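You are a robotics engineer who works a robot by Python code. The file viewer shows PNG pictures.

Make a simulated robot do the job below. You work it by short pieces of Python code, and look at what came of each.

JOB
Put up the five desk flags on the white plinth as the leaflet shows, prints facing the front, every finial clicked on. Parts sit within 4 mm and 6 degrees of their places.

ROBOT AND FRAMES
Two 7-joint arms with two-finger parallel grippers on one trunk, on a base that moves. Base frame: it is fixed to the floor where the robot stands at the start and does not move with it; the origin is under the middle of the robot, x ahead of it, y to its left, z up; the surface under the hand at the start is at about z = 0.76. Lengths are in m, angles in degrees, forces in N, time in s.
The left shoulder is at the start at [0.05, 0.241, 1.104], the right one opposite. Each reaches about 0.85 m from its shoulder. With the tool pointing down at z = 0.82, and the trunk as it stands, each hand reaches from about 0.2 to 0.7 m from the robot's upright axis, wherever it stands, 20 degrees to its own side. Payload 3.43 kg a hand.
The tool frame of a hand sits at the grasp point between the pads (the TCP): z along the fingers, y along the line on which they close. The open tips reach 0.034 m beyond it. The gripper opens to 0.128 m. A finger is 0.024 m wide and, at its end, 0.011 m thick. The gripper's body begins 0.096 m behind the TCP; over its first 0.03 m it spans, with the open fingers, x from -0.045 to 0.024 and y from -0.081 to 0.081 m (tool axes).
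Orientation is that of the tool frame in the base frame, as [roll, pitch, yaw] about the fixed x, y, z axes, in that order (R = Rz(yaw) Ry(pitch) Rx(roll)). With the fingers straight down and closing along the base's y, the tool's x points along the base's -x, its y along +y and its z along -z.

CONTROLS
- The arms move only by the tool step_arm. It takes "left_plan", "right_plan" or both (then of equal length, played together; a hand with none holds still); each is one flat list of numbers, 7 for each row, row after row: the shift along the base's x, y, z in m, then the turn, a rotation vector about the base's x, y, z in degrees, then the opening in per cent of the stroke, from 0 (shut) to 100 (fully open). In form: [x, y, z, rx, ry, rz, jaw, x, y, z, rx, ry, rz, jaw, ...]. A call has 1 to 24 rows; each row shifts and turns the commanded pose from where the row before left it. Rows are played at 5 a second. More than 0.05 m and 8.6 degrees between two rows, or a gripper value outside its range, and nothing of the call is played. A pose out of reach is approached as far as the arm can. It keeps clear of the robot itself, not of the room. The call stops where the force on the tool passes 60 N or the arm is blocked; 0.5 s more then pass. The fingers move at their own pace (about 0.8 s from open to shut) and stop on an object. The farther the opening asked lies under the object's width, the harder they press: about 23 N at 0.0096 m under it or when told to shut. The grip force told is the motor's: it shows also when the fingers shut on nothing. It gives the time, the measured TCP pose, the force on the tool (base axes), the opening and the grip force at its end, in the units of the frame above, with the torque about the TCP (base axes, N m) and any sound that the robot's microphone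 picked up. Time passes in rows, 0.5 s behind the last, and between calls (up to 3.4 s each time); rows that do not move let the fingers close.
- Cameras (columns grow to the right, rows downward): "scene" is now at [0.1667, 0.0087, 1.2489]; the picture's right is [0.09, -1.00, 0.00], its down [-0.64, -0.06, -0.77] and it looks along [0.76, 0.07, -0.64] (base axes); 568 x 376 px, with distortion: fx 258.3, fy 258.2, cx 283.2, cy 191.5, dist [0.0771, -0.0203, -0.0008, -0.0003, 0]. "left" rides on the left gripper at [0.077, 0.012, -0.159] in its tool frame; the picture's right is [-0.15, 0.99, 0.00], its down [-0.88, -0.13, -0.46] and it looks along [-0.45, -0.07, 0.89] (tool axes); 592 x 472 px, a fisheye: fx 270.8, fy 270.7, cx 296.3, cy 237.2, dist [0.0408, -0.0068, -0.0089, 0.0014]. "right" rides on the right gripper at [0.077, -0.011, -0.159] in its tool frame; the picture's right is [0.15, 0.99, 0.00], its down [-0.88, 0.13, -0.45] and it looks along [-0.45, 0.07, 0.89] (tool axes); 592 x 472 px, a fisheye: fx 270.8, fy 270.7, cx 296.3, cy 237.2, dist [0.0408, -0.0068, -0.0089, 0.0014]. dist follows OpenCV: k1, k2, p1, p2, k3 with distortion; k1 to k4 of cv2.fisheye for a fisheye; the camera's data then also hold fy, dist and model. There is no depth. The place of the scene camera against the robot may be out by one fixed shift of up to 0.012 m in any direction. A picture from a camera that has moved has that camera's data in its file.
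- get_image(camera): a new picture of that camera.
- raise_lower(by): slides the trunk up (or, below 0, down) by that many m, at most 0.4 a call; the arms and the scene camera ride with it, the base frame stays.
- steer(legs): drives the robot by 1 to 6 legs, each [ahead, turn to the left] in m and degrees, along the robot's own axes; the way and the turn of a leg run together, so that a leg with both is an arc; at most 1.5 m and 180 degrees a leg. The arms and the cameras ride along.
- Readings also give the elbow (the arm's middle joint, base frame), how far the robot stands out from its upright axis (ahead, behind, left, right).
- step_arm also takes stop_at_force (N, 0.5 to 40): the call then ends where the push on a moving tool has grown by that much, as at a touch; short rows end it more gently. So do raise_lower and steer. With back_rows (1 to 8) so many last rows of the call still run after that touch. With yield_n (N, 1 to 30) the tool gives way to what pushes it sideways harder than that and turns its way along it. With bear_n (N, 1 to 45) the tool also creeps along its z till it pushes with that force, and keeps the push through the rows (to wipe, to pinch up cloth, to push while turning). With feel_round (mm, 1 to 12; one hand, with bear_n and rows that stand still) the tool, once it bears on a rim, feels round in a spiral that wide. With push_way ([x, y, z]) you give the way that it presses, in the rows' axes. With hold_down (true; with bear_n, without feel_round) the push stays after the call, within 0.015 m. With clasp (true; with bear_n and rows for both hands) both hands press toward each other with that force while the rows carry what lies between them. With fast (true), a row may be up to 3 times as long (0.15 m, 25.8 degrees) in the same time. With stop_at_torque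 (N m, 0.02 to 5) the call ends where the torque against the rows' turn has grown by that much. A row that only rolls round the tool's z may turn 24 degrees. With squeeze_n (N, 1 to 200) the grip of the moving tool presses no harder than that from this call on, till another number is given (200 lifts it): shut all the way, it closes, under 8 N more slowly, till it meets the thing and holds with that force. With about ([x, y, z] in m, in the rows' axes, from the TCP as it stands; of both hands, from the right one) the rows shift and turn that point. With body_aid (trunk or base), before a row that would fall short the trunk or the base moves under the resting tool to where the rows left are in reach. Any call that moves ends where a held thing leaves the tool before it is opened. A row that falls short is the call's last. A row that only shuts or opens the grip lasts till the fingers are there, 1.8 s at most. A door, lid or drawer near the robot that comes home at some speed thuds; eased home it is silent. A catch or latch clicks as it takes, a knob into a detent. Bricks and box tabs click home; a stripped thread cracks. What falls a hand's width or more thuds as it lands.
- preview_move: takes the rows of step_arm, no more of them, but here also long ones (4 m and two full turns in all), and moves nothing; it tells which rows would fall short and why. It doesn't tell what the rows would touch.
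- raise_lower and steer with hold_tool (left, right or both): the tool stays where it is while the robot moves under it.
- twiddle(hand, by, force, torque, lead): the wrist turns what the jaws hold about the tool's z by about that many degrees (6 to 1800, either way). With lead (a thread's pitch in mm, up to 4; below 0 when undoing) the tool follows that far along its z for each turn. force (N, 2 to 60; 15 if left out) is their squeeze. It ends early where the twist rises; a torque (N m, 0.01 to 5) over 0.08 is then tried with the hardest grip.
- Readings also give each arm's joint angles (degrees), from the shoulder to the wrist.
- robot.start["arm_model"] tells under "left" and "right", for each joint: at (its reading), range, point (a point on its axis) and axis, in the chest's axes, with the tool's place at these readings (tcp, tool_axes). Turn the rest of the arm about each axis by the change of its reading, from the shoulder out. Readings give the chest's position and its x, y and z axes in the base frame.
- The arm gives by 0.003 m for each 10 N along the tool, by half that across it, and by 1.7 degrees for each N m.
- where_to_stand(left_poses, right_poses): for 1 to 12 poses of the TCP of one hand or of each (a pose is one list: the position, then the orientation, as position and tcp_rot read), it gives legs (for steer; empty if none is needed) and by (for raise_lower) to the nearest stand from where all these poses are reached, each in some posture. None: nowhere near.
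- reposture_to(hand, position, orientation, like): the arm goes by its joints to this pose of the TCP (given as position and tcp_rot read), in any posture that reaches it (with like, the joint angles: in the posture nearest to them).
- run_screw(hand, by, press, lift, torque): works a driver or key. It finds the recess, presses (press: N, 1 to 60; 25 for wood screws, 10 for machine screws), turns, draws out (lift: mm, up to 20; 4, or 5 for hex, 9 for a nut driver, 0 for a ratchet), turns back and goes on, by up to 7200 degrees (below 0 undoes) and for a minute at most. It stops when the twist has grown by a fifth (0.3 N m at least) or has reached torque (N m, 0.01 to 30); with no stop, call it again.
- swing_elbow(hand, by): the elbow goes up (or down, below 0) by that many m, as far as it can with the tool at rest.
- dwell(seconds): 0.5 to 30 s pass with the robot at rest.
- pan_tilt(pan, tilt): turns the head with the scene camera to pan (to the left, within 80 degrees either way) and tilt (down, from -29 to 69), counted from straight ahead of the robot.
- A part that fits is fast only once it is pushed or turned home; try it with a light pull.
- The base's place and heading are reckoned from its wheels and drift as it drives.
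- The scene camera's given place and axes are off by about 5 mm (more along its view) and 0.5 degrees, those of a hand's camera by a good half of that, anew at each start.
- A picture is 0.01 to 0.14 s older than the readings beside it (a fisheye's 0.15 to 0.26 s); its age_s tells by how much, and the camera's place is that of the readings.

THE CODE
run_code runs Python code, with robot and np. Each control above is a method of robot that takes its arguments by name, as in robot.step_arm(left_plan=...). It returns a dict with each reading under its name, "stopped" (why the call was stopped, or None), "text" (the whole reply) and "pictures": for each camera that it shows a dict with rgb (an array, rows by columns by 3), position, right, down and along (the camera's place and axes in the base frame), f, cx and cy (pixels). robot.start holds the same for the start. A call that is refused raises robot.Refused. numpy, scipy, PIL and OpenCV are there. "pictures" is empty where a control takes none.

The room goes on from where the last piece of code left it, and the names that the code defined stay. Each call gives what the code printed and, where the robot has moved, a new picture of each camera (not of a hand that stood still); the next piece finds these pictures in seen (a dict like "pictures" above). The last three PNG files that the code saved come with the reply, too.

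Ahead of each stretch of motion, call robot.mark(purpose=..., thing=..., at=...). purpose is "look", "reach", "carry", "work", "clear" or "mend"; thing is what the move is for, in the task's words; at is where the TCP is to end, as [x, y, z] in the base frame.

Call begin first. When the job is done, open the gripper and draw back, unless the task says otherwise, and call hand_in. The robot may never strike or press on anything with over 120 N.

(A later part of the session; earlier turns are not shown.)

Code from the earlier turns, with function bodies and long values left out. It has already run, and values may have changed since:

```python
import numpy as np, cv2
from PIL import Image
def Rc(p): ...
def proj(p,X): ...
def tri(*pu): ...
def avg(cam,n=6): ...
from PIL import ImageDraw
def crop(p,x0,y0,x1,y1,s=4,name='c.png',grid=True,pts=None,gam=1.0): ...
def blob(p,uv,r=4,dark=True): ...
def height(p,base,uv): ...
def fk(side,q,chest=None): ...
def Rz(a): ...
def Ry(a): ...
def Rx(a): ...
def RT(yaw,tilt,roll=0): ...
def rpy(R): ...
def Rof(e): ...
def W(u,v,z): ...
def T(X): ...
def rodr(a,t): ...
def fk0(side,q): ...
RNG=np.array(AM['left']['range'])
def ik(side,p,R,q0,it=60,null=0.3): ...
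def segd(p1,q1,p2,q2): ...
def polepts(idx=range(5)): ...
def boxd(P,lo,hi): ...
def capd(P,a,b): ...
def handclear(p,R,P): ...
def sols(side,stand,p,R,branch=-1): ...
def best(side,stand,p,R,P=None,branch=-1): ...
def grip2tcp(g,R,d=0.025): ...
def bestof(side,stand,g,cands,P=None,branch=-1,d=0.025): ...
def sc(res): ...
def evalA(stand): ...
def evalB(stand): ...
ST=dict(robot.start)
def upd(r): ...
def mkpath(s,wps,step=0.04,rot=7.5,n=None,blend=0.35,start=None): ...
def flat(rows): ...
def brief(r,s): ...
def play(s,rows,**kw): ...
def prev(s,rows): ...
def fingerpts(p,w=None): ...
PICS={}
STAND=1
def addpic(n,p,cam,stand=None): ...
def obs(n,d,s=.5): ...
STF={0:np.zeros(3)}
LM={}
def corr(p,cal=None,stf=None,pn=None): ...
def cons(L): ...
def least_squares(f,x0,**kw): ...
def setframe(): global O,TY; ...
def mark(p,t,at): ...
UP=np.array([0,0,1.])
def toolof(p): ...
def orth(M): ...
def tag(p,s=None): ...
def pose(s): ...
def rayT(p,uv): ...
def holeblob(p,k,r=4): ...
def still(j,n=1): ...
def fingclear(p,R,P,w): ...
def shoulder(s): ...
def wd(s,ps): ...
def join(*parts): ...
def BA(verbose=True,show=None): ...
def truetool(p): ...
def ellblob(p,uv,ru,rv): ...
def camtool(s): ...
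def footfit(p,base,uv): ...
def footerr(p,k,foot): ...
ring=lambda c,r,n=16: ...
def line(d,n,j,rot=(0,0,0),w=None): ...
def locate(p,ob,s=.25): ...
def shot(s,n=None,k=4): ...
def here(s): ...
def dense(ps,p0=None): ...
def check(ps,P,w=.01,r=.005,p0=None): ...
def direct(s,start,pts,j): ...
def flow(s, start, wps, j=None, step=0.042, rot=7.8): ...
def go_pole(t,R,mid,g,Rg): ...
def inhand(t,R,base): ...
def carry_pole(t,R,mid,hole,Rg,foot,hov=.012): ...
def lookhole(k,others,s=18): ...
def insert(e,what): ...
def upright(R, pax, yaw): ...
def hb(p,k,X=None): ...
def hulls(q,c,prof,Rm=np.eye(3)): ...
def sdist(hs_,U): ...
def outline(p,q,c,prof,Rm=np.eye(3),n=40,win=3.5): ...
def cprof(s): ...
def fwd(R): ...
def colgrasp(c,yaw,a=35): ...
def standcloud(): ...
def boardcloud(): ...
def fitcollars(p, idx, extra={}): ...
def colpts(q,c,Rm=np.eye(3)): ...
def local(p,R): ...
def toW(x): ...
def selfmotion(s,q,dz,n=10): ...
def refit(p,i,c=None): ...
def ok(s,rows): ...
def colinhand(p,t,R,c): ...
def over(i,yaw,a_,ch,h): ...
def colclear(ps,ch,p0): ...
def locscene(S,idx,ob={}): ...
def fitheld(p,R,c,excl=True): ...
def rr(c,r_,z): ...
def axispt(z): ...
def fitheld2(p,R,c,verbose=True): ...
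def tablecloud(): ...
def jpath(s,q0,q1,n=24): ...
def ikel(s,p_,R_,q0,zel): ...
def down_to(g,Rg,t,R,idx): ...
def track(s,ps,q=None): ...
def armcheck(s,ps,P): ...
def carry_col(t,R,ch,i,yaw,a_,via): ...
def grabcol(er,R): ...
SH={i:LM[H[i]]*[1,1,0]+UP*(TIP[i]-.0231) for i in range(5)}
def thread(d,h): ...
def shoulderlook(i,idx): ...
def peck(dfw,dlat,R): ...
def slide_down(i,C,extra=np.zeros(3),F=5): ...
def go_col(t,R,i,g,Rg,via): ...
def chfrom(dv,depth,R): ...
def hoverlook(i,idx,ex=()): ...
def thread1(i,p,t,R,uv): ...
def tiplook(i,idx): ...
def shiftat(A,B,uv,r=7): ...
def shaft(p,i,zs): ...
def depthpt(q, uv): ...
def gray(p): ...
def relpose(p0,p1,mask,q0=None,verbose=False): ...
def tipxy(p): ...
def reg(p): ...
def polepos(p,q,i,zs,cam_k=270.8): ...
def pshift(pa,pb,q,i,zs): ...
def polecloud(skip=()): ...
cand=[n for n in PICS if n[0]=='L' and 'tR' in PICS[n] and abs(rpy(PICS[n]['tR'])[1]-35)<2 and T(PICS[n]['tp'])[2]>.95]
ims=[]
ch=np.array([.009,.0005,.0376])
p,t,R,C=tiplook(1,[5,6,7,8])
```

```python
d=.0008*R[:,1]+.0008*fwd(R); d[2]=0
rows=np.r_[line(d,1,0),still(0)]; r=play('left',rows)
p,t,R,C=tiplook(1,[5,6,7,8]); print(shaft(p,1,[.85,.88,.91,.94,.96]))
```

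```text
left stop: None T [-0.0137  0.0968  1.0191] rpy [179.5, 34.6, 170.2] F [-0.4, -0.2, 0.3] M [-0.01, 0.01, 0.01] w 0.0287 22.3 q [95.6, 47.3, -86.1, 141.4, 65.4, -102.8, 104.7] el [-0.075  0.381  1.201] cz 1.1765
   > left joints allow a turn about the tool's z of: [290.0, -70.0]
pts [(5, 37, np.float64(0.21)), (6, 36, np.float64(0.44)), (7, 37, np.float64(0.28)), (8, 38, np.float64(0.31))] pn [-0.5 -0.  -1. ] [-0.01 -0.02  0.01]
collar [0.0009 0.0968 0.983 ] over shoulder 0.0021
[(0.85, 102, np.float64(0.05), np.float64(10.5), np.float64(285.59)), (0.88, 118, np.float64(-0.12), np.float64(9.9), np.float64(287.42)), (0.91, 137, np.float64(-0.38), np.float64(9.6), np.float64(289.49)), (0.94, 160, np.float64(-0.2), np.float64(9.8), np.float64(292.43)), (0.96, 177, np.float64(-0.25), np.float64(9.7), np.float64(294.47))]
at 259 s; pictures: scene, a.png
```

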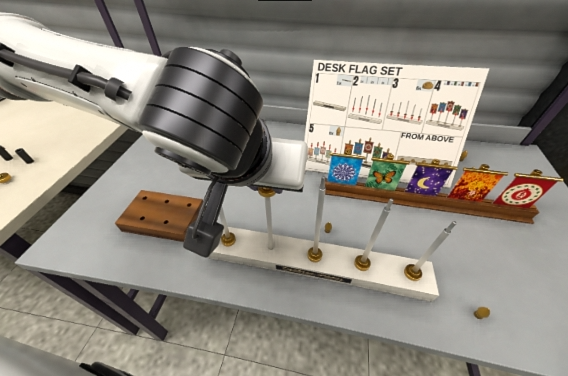

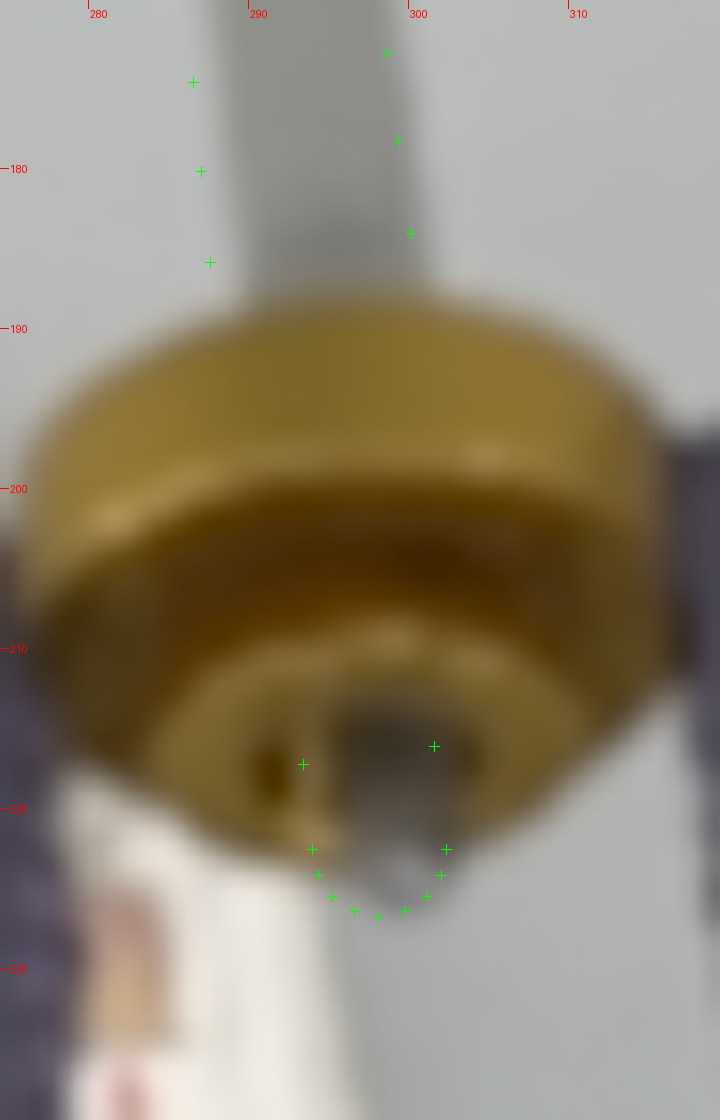

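```python
d=.0010*R[:,1]; d[2]=0
rows=np.r_[line(d,1,0),still(0)]; r=play('left',rows)
p,t,R,C=tiplook(1,[5,6,7,8]); print(shaft(p,1,[.85,.88,.91,.94,.96]))
```

```text
left stop: None T [-0.0133  0.0985  1.0188] rpy [179.6, 34.7, 170.2] F [-0.4, 0.1, -0.6] M [-0.03, -0.03, -0.04] w 0.0287 23.3 q [95.5, 47.7, -86.2, 141.5, 65.1, -102.6, 104.4] el [-0.078  0.384  1.198] cz 1.1765
   > left joints allow a turn about the tool's z of: [290.0, -70.0]
pts [(5, 37, np.float64(0.21)), (6, 36, np.float64(0.57)), (7, 38, np.float64(0.25)), (8, 37, np.float64(0.27))] pn [-0.5  0.2  0.2] [ 0.01 -0.02 -0.05]
collar [0.002  0.0985 0.983 ] over shoulder 0.0021
[(0.85, 101, np.float64(0.17), np.float64(10.4), np.float64(284.24)), (0.88, 117, np.float64(0.24), np.float64(9.7), np.float64(286.16)), (0.91, 136, np.float64(0.06), np.float64(9.9), np.float64(288.16)), (0.94, 159, np.float64(0.04), np.float64(9.8), np.float64(290.71)), (0.96, 177, np.float64(0.4), np.float64(9.8), np.float64(293.12))]
at 260 s; pictures: scene, a.png
```

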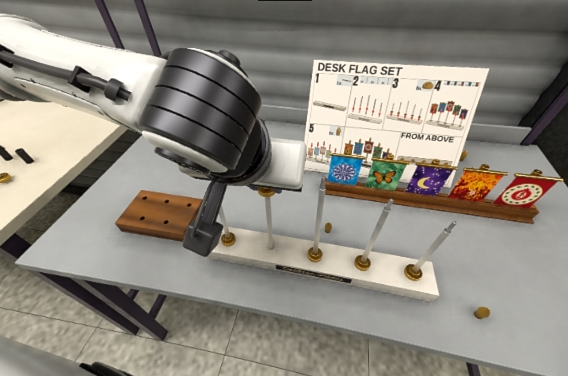

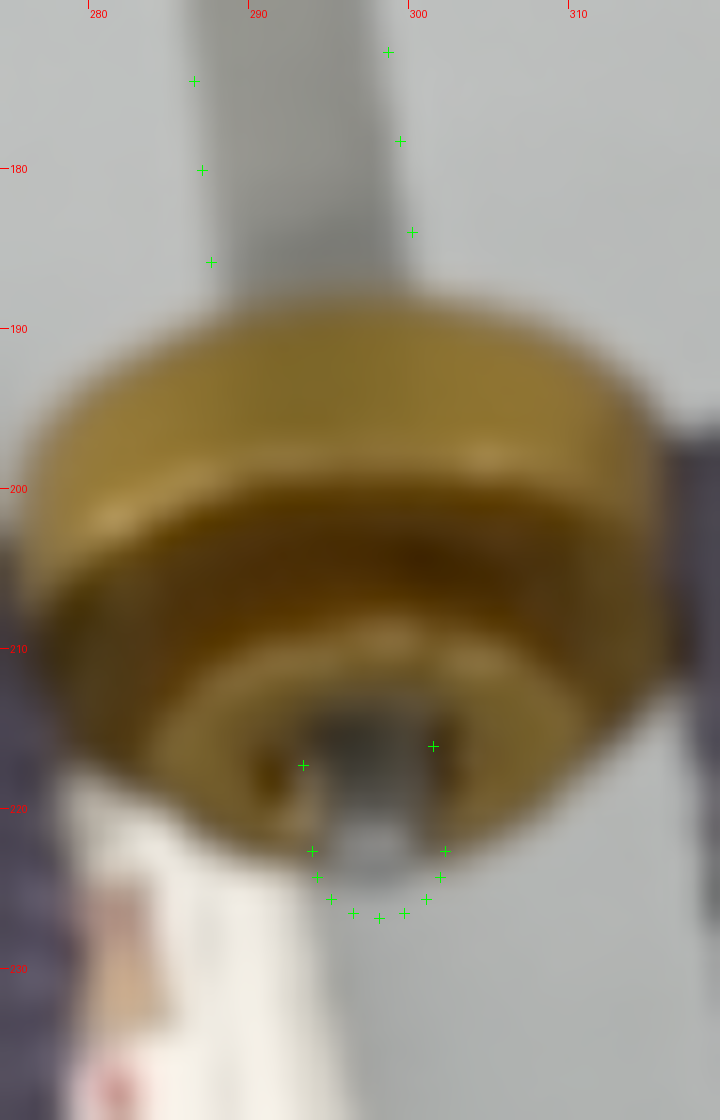

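```python
mask=np.zeros((472,592),np.uint8); cv2.circle(mask,(296,237),292,255,-1); mask[285:]=0
cv2.fillPoly(mask,[np.array([(262,180),(335,180),(400,300),(200,320)])],0)
for a,b in[((285,95),(294,195)),((200,110),(174,280)),((128,128),(80,258)),((78,145),(38,238)),((372,90),(416,178))]: cv2.line(mask,a,b,0,24)
Ls=[k for k in PICS if k[0]=='L'][-3:]
p0=PICS[Ls[0]]; q0=corr(p0); t0,R0=truetool(p0); C0=t0+R0@ch
for n in Ls:
    tt,RR=truetool(PICS[n]); print(n,reg(PICS[n]).round(2),((tt+RR@ch-SH[1])@Rz(rpy(R0)[2]-180)*1000).round(2))
```

```text
L101 [ 0. -0. -0.] [-0.37 -1.15  2.35]
L102 [ 1.14 -0.28 -0.87] [ 0.8  -1.41  2.14]
L103 [2.14 0.62 0.07] [1.94 0.23 2.05]
at 260 s; pictures: none, as the robot has not moved
```

```python
d=-.0012*fwd(R); d[2]=0
rows=np.r_[line(d,1,0),still(0),line(-UP*.008,8,0)]; r=play('left',rows,stop_at_force=3)
p,t,R,C=tiplook(1,[5,6,7,8]); print(reg(p))
```

```text
left stop: stopped in row 7 (left hand): the force on the tool changed by as much as was asked; the commanded pose now lies on the row's line, as far along as the tool got T [-0.0148  0.0981  1.017 ] rpy [179.5, 34.7, 170.2] F [0.3, -0.1, 0.9] M [0.0, 0.0, -0.02] w 0.0287 22.7 q [95.2, 47.7, -86.2, 141.7, 64.9, -102.7, 104.7] el [-0.077  0.382  1.2  ] cz 1.1765
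   > left joints allow a turn about the tool's z of: [290.0, -70.0]
   > stopped in row 7 (left hand): the force on the tool changed by as much as was asked; the commanded pose now lies on the row's line, as far along as the tool got
pts [(5, 37, np.float64(0.17)), (6, 36, np.float64(0.47)), (7, 37, np.float64(0.28)), (8, 37, np.float64(0.23))] pn [-0.7 -0.  -0.9] [ 0.02 -0.07  0.02]
collar [0.0005 0.0986 0.9814] over shoulder 0.0005
[ 0.9719  1.1841 -2.1524]
at 262 s; pictures: scene, a.png
```

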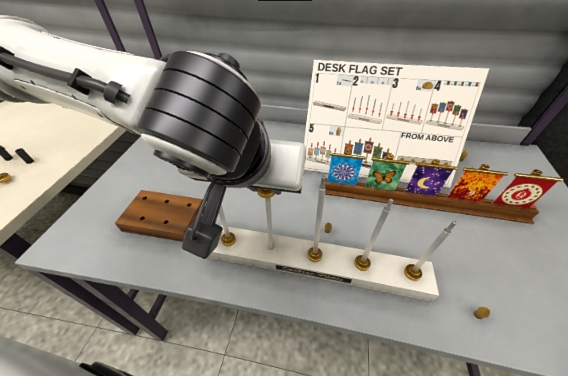

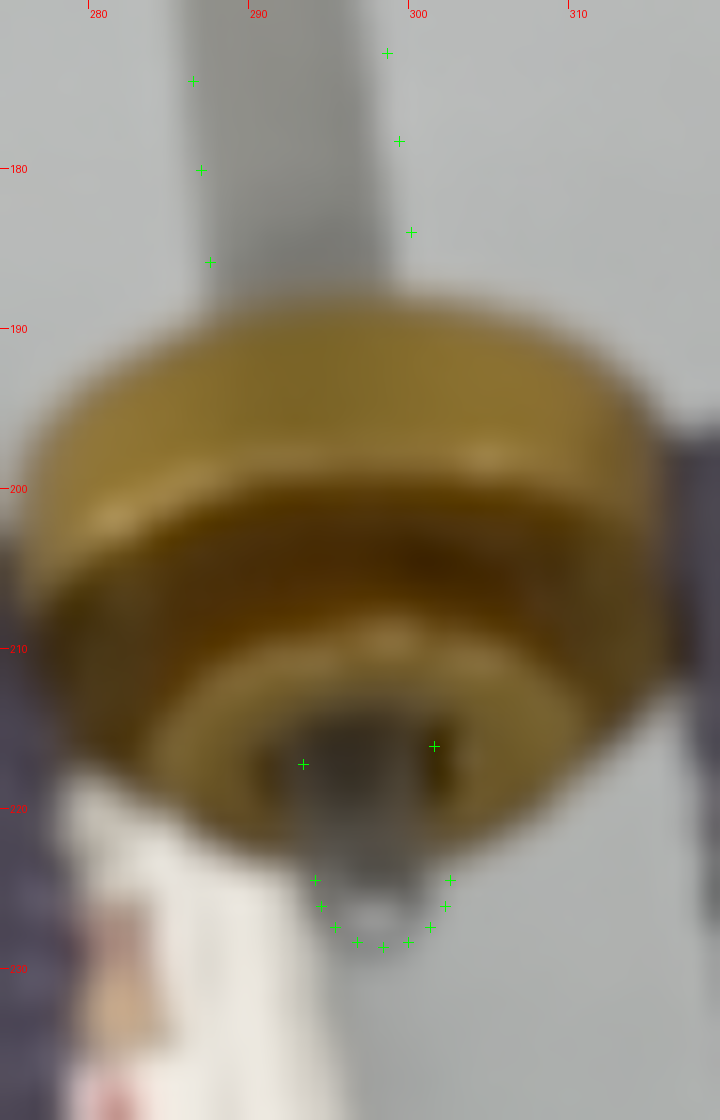

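```python
d=.0011*fwd(R)-.0001*R[:,1]; d[2]=0
rows=np.r_[line(UP*.003,1,0),line(d,1,0),line(-UP*.001,1,0),still(0)]; r=play('left',rows)
p,t,R,C=tiplook(1,[5,6,7,8]); print(reg(p))
```

```text
left stop: None T [-0.0117  0.0978  1.0189] rpy [179.5, 34.7, 170.2] F [0.0, -0.4, -0.6] M [0.02, 0.01, 0.01] w 0.0287 23.5 q [95.4, 47.7, -85.9, 141.4, 65.3, -102.7, 104.2] el [-0.077  0.384  1.198] cz 1.1765
   > left joints allow a turn about the tool's z of: [290.0, -70.0]
pts [(5, 37, np.float64(0.22)), (6, 36, np.float64(0.59)), (7, 38, np.float64(0.26)), (8, 37, np.float64(0.23))] pn [-0.8 -0.6 -0.4] [-0.07 -0.    0.01]
collar [0.0029 0.0985 0.984 ] over shoulder 0.0031
[3.161  0.666  0.9808]
at 263 s; pictures: scene, a.png
```

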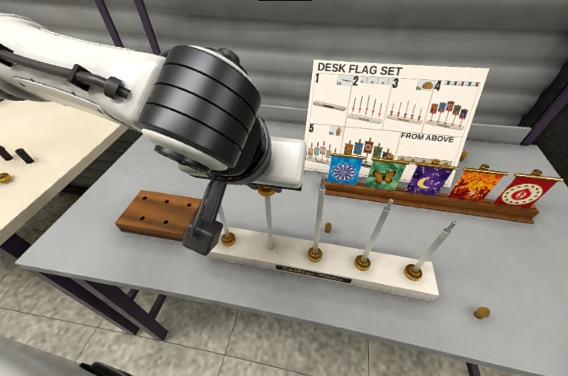

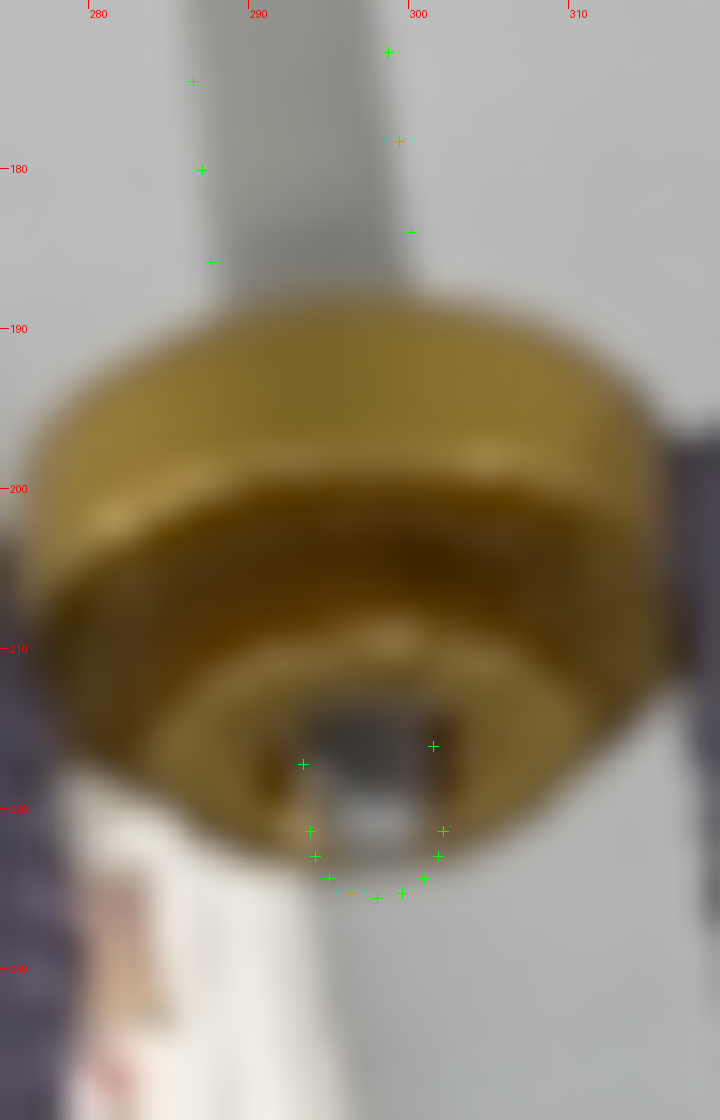

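```python
rows=line(-UP*.009,9,0); rows[0,:3]-=.0003*fwd(R); r=play('left',rows,stop_at_force=3)
p,t,R,C=tiplook(1,[5,6,7,8]); print(reg(p))
```

```text
left stop: stopped in row 5 (left hand): the force on the tool changed by as much as was asked; the commanded pose now lies on the row's line, as far along as the tool got T [-0.0137  0.0985  1.0173] rpy [179.6, 34.8, 170.2] F [0.0, 0.7, 0.3] M [0.0, -0.01, -0.02] w 0.0287 22.7 q [95.0, 47.7, -86.1, 141.8, 64.5, -102.8, 104.7] el [-0.077  0.386  1.197] cz 1.1765
   > left joints allow a turn about the tool's z of: [290.0, -70.0]
   > stopped in row 5 (left hand): the force on the tool changed by as much as was asked; the commanded pose now lies on the row's line, as far along as the tool got
pts [(5, 37, np.float64(0.24)), (6, 36, np.float64(0.52)), (7, 37, np.float64(0.28)), (8, 38, np.float64(0.32))] pn [ 0.1 -0.2 -0.2] [ 0.02  0.   -0.02]
collar [0.001  0.0981 0.9814] over shoulder 0.0005
[ 1.5674  0.6867 -2.2281]
at 264 s; pictures: scene, a.png
```

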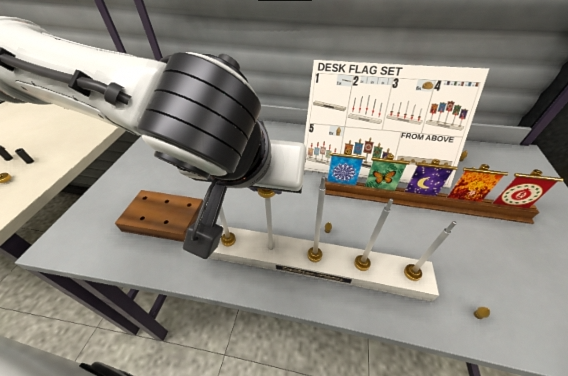

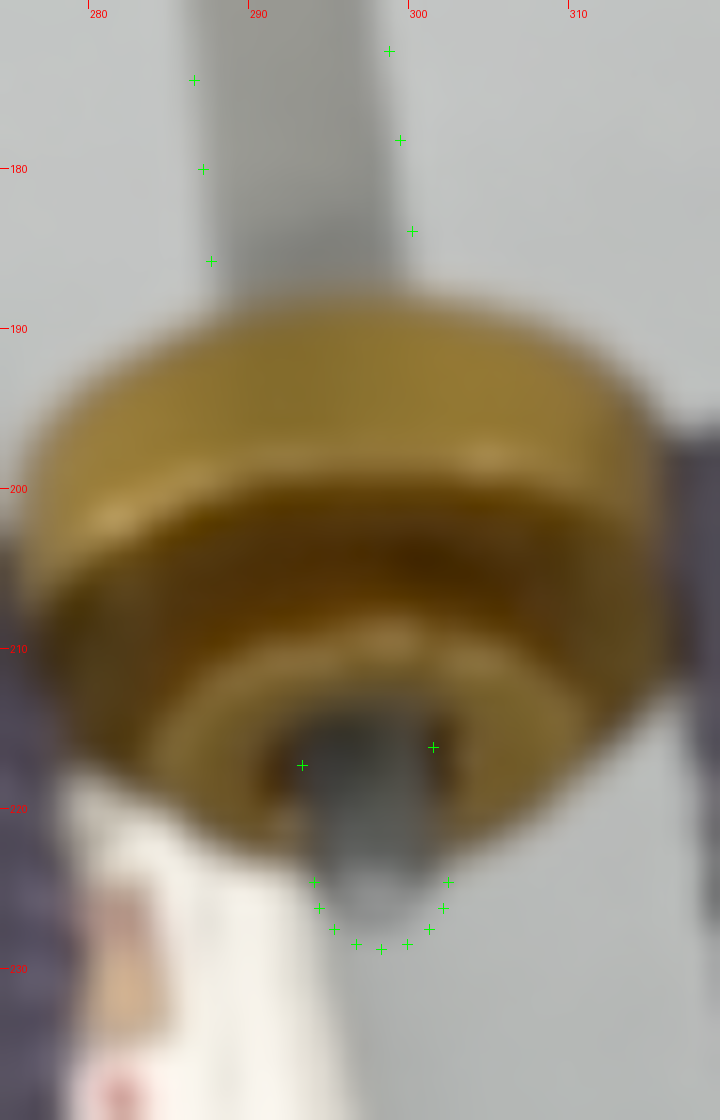

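```python
rows=np.r_[line(UP*.002-.0006*fwd(R),1,0),still(0)]; r=play('left',rows)
p,t,R,C=tiplook(1,[5,6,7,8]); print(reg(p))
```

```text
left stop: None T [-0.0149  0.0967  1.0199] rpy [179.7, 34.9, 170.3] F [0.0, -0.1, -0.7] M [-0.01, 0.02, 0.02] w 0.0287 23.5 q [95.2, 47.6, -85.8, 141.8, 65.0, -103.0, 104.9] el [-0.075  0.382  1.198] cz 1.1765
   > left joints allow a turn about the tool's z of: [290.0, -70.0]
pts [(5, 37, np.float64(0.24)), (6, 37, np.float64(0.41)), (7, 38, np.float64(0.37)), (8, 37, np.float64(0.43))] pn [-0.3 -0.2 -0.6] [ 0.04 -0.07  0.06]
collar [0.0006 0.0979 0.9831] over shoulder 0.0022
[ 1.6373  0.8632 -1.2227]
at 265 s; pictures: scene, a.png
```

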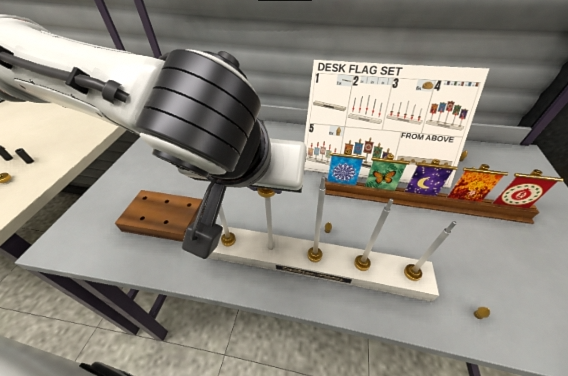

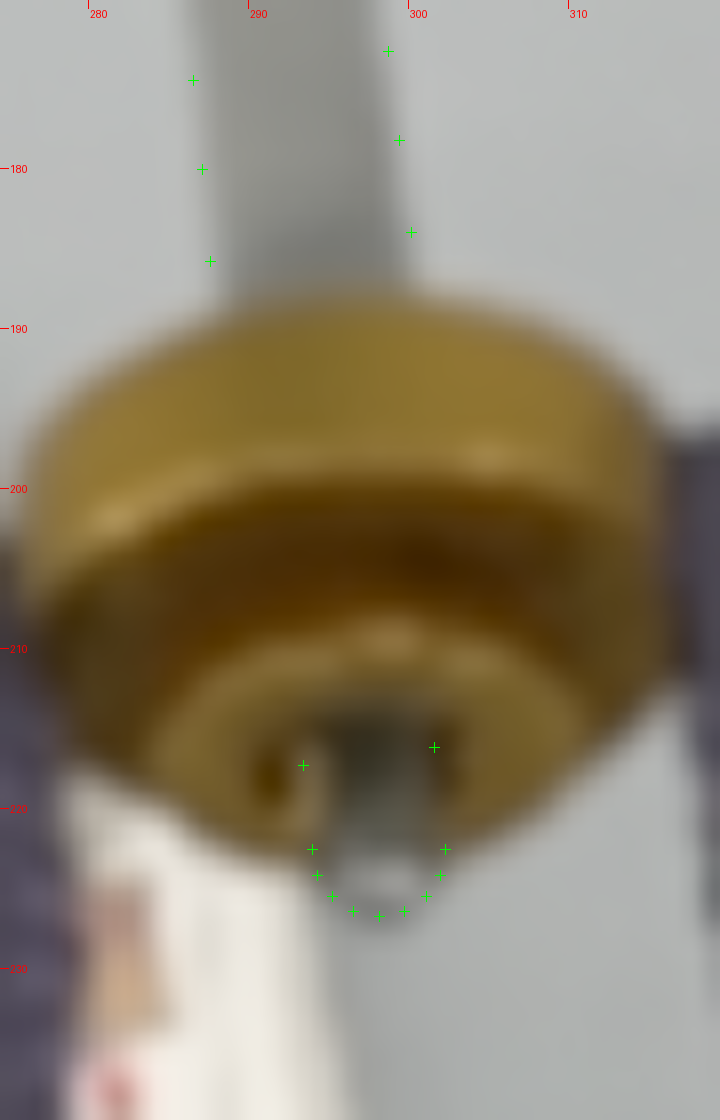

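```python
rows=line(-UP*.007,7,0); r=play('left',rows,stop_at_force=3)
p,t,R,C=tiplook(1,[5,6,7,8]); print(reg(p))
```

```text
left stop: None T [-0.0151  0.0974  1.0127] rpy [179.6, 34.9, 170.2] F [0.2, -1.0, -0.3] M [-0.01, 0.0, 0.02] w 0.0287 23.1 q [94.4, 47.8, -86.6, 142.2, 63.6, -102.7, 105.1] el [-0.079  0.383  1.197] cz 1.1766
   > left joints allow a turn about the tool's z of: [290.0, -70.0]
pts [(5, 37, np.float64(0.18)), (6, 36, np.float64(0.46)), (7, 38, np.float64(0.28)), (8, 37, np.float64(0.26))] pn [-0.5 -0.  -0.8] [ 0.13 -0.   -0.04]
collar [0.0003 0.0985 0.9774] over shoulder -0.0035
[ 0.8105  1.5428 -6.2465]
at 266 s; pictures: scene, left, a.png
```

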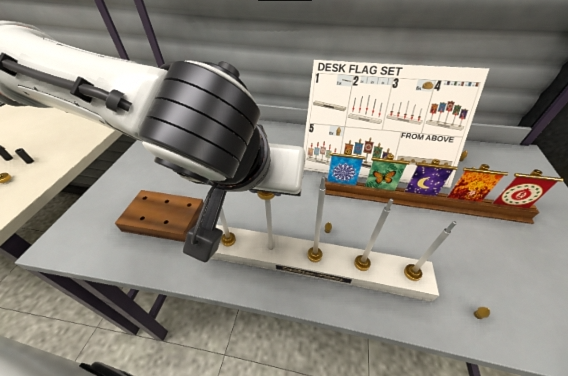

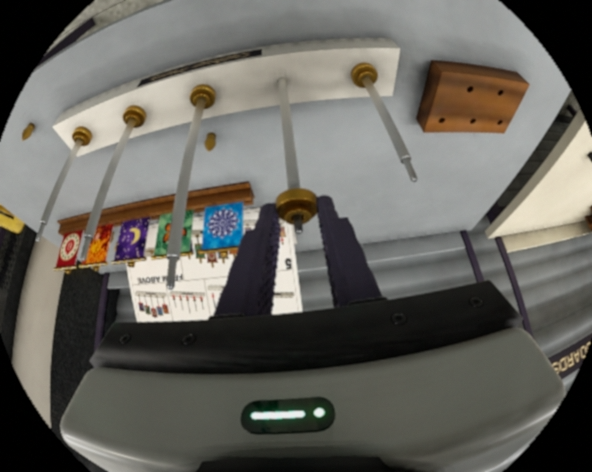

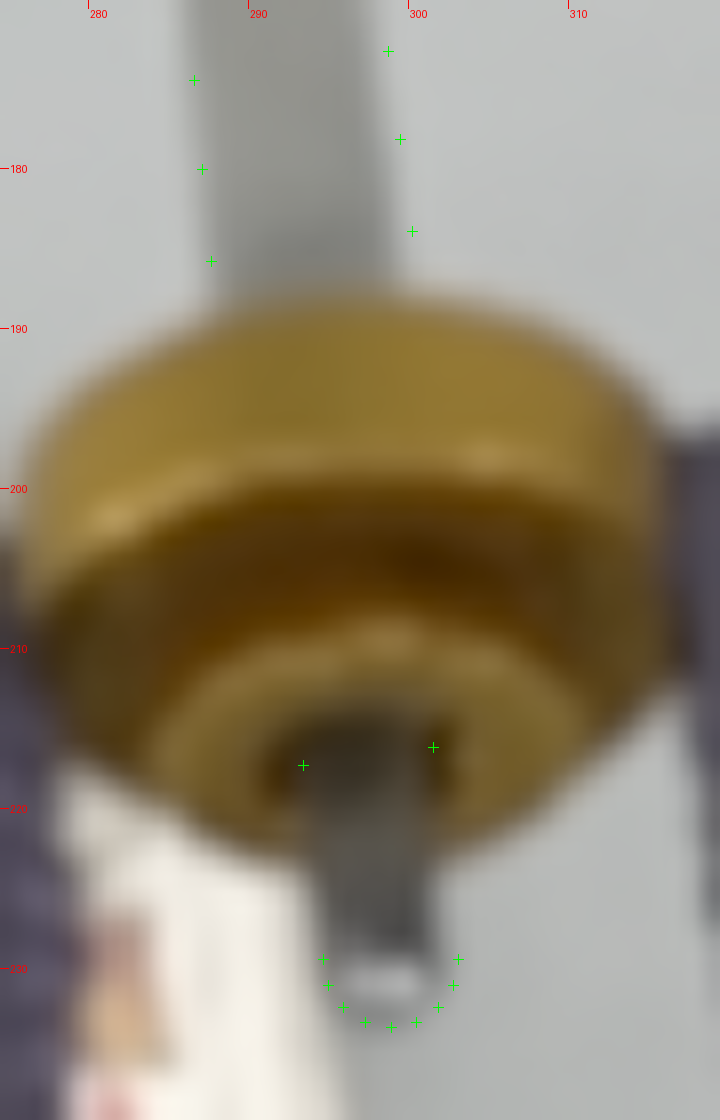

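```python
mark('work','last collar down the pole',t-UP*(C[2]-LM['h0'][2]))
r=slide_down(1,C,F=4)
p=shot('left'); t,R=truetool(p); print(T(t+R@ch))
crop(p,230,140,370,260,7,'a.png',gam=.8)
```

```text
left stop: stopped in row 9 (left hand): the force on the tool changed by as much as was asked; the commanded pose now lies on the row's line, as far along as the tool got T [-0.0161  0.0969  0.8321] rpy [179.6, 34.9, 170.2] F [0.7, 0.7, 0.9] M [0.02, 0.03, 0.02] w 0.0287 22.7 q [71.8, 45.0, -107.4, 133.1, 26.5, -90.4, 111.8] el [-0.081  0.376  1.098] cz 1.1764
   > left joints allow a turn about the tool's z of: [310.0, -140.0]
   > stopped in row 9 (left hand): the force on the tool changed by as much as was asked; the commanded pose now lies on the row's line, as far along as the tool got
[-0.0003  0.0973  0.7975]
at 275 s; pictures: scene, left, a.png
```

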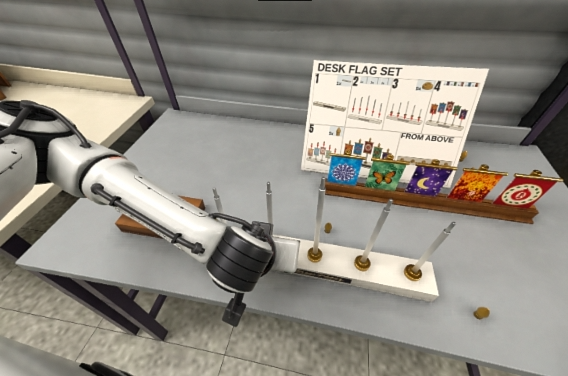

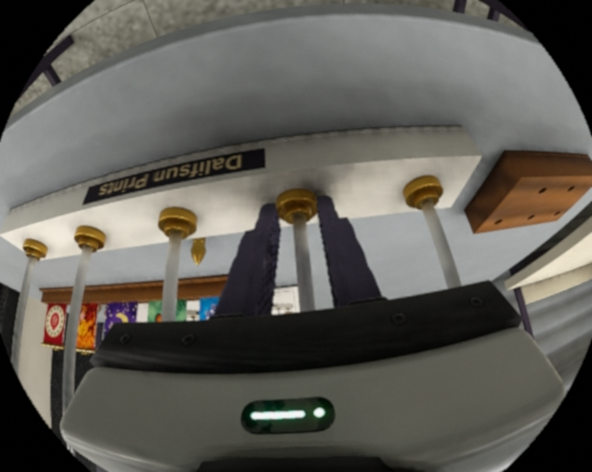

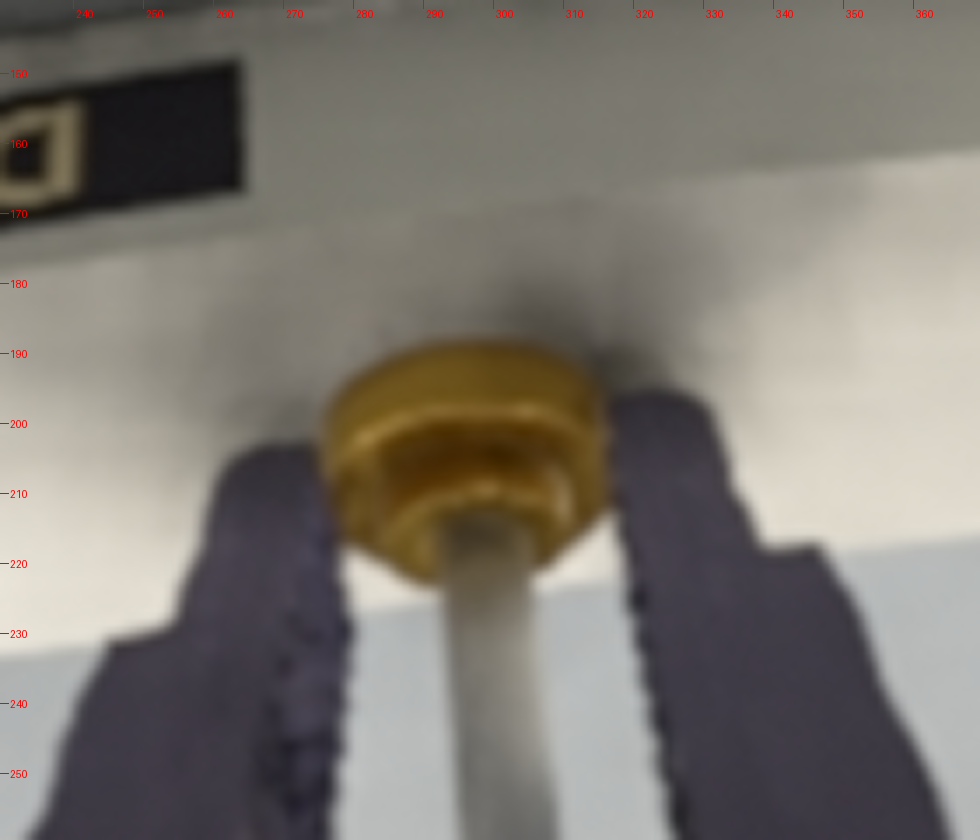

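```python
ps_=avg('scene',16); pr=shot('right',k=16)
crop(ps_,300,135,440,215,8,'a.png',gam=.9)
crop(ps_,420,135,568,230,8,'b.png',gam=.9)
crop(pr,440,90,592,310,5,'c.png',gam=.9)
```

```text
at 275 s; pictures: a.png, b.png, c.png
```

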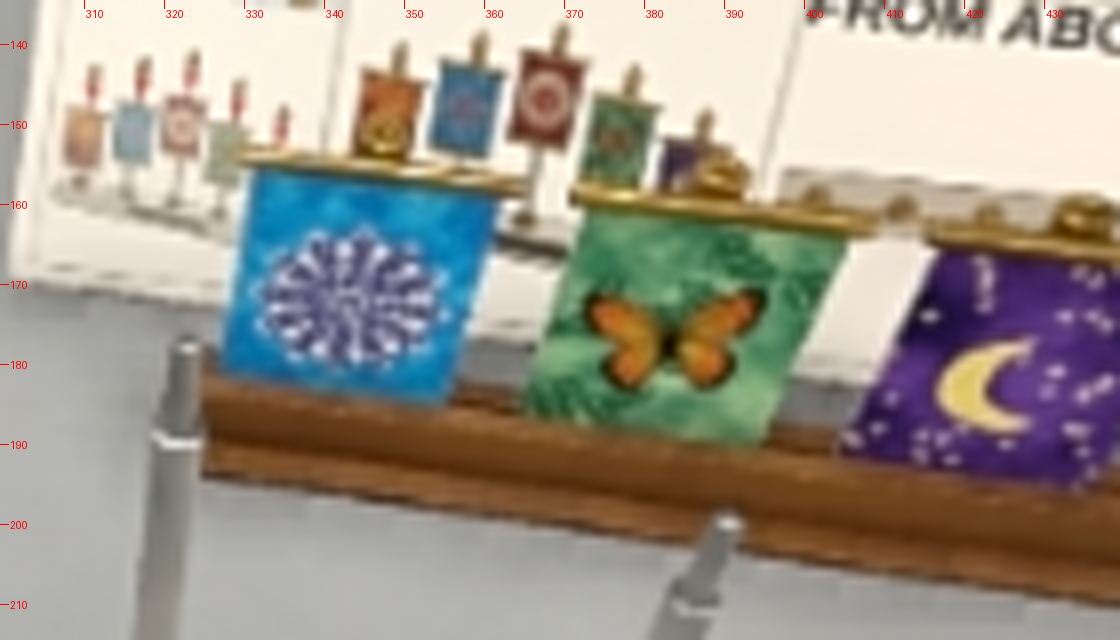

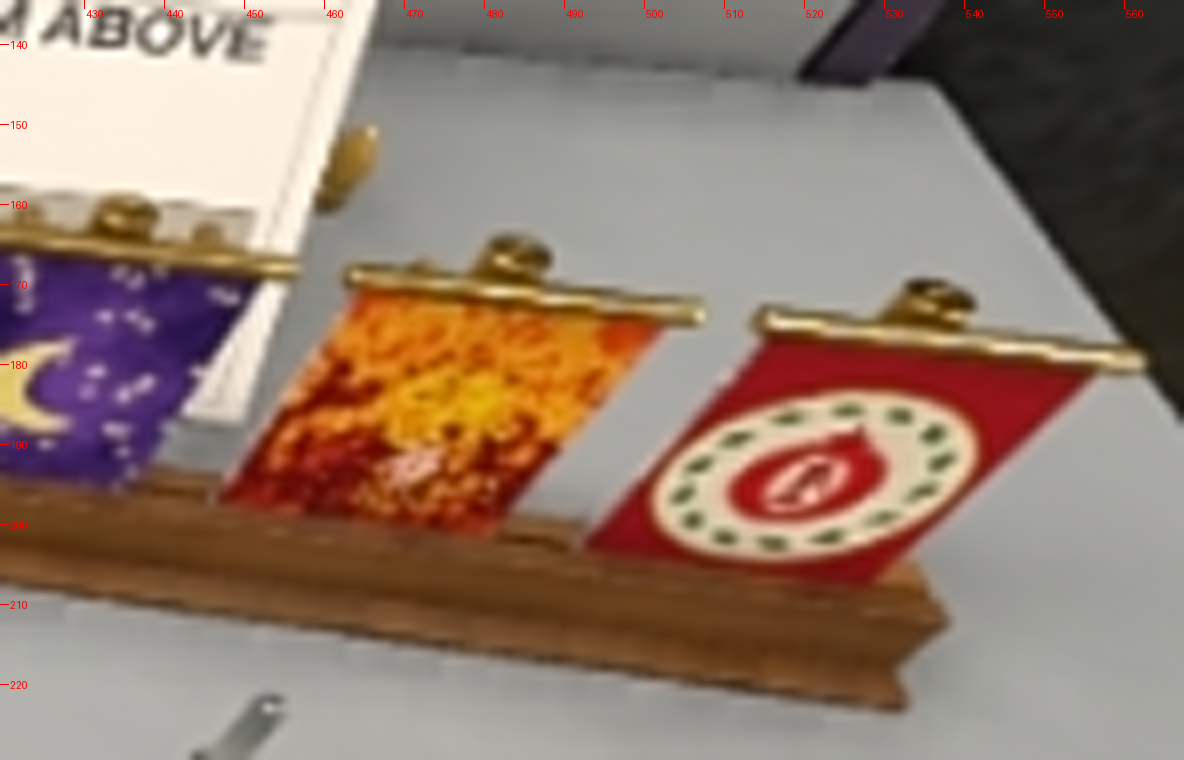

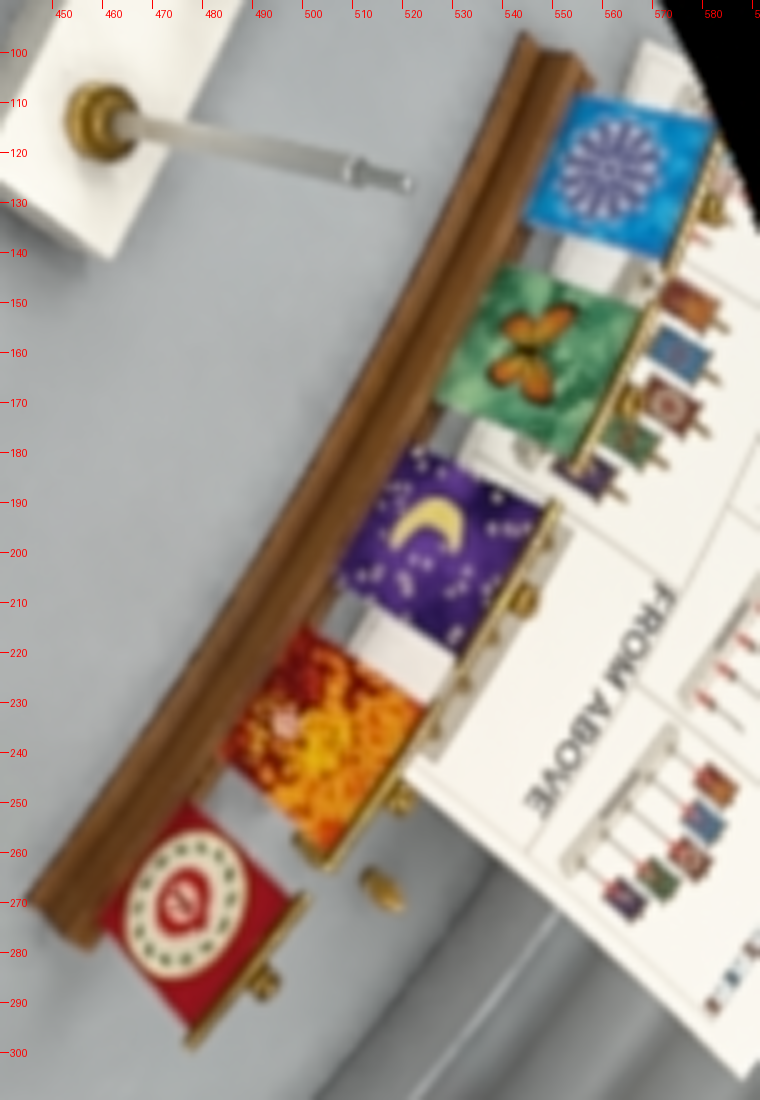

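```python
print(T(shoulder('left')),T(shoulder('right')),RNG,STAND,STF)
print({k:v for k,v in ST.items() if 'stands' in k or 'trunk' in k or 'head' in k})
print({k:T(v).round(3).tolist() for k,v in LM.items()})
```

```text
[-0.3425  0.2249  1.1764] [-0.4533 -0.2443  1.1764] [[ -66.  170.]
 [ -23.  147.]
 [-147.  147.]
 [   2.  144.]
 [-164.  164.]
 [-115.  115.]
 [-172.  172.]] 1 {0: array([-0.005 ,  0.0001, -0.0132])}
{'trunk travel left (down, up)': [-0.349, 0.052], 'robot x, y, heading': [0.1087, 0.1587, -24.6], 'stands out': [0.433, 0.28, 0.513, 0.607], 'head pan, tilt': [25.0, 47.9]}
{'bA': [0.02, 0.421, 0.796], 'bB': [0.02, 0.361, 0.796], 'bC': [0.08, 0.45, 0.796], 'bD': [0.08, 0.391, 0.796], 'bE': [0.08, 0.331, 0.796], 'h0': [-0.0, 0.196, 0.797], 'h1': [0.0, 0.098, 0.797], 'h2': [-0.0, 0.0, 0.797], 'h3': [0.0, -0.098, 0.797], 'h4': [-0.0, -0.196, 0.797], 'pBL': [0.035, 0.241, 0.797], 'pBR': [0.035, -0.241, 0.797], 'pFL': [-0.035, 0.241, 0.797], 'pFR': [-0.035, -0.24, 0.796], 'rL': [0.216, 0.01, 0.762], 'rR': [0.217, -0.512, 0.762], 'sBL': [0.104, 0.475, 0.796], 'sBR': [0.104, 0.306, 0.796], 'sFL': [-0.005, 0.475, 0.796], 'sFR': [-0.005, 0.306, 0.796], 'tA': [0.02, 0.419, 0.97], 'tB': [0.02, 0.36, 1.004], 'tC': [0.081, 0.45, 1.039], 'tD': [0.079, 0.389, 0.971], 'tE': [0.08, 0.33, 1.005], 'c4top': [0.104, 0.103, 0.775]}
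at 275 s; pictures: none, as the robot has not moved
```

```python
tag(ps_,'scene'); addpic('S110',ps_,'scene'); qs=corr(ps_); qr=corr(pr)
D={'blueR':((366,158.3),(573,142.5)),'blueO':((347.5,151.3),(582.5,132)),'greenL':((370.8,158.9),(570.3,149)),'greenR':((409.5,162.8),(554,184)),'greenO':((389.5,155.5),(566.3,170.5)),
'purpL':((414.8,164),(550.7,189.5)),'purpR':((457,168),(529,225)),'purpO':((435.3,160.5),(545.2,210.2)),'orL':((462.5,168.7),(526,230)),'orR':((507.7,174),(504.3,263.5)),'orO':((484.5,165.6),(520.2,250.2)),
'redL':((514,174.4),(501,268.3)),'redR':((562.8,179.5),(477.3,298.7)),'redO':((537,171),(493,287)),'F3':((463,155),(516,267.5)),'F4tip':((472.3,167.3),(503,262)),
'redBL':((492.3,202.8),(477,249.5)),'orBL':((446.8,196.5),(500.5,214.5))}
for k,(a,b) in D.items():
    X,e=tri((qs,a),(qr,b)); print(k,T(X).round(4),e)
print(proj(qs,LM['h4']),proj(qr,LM['h4']),proj(qr,SH[4]),proj(qs,SH[4]))
```

```text
blueR [ 0.2278 -0.0894  0.8949] [1.2, 1.2]
blueO [ 0.2505 -0.0453  0.8918] [1.2, 1.2]
greenL [ 0.2358 -0.1024  0.8886] [0.9, 0.9]
greenR [ 0.2378 -0.1911  0.8886] [1.1, 1.1]
greenO [ 0.2537 -0.1462  0.8908] [1.4, 1.4]
purpL [ 0.2406 -0.2045  0.885 ] [0.7, 0.7]
purpR [ 0.2427 -0.2961  0.8833] [2.4, 2.4]
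purpO [ 0.2523 -0.2483  0.892 ] [1.4, 1.4]
orL [ 0.2445 -0.3086  0.8819] [2.2, 2.2]
orR [ 0.2394 -0.3954  0.887 ] [0.7, 0.7]
orO [ 0.2536 -0.3512  0.8918] [1.2, 1.2]
redL [ 0.241  -0.4083  0.8865] [0.8, 0.8]
redR [ 0.2358 -0.4936  0.8913] [1.1, 1.1]
redO [ 0.2534 -0.4526  0.8923] [1.4, 1.4]
F3 [ 0.4351 -0.3999  0.782 ] [1.7, 1.7]
F4tip [ 0.3726 -0.4079  0.7835] [5.8, 5.8]
redBL [ 0.238  -0.4151  0.7928] [0.6, 0.6]
orBL [ 0.2377 -0.3126  0.7936] [0.8, 0.8]
[410.7388 273.4999] [459.5069 114.6342] [510.9904 122.2024] [444.3139 232.6924]
at 275 s; pictures: none, as the robot has not moved
```

```python
crop(ps_,295,50,500,200,5,'a.png')
pl=PICS['L80']; crop(pl,280,130,500,320,5,'b.png')
Ln=[k for k in PICS if k[0]=='L']; print(Ln[-16:])
pl2=PICS[Ln[-12]]; crop(pl2,400,130,592,400,4,'c.png'); print(T(pl2['tp']))
```

```text
['L93', 'L94', 'L96', 'L97', 'L98', 'L99', 'L100', 'L101', 'L102', 'L103', 'L104', 'L105', 'L106', 'L107', 'L108', 'L109']
[0.1056 0.1159 0.7978]
at 275 s; pictures: a.png, b.png, c.png
```

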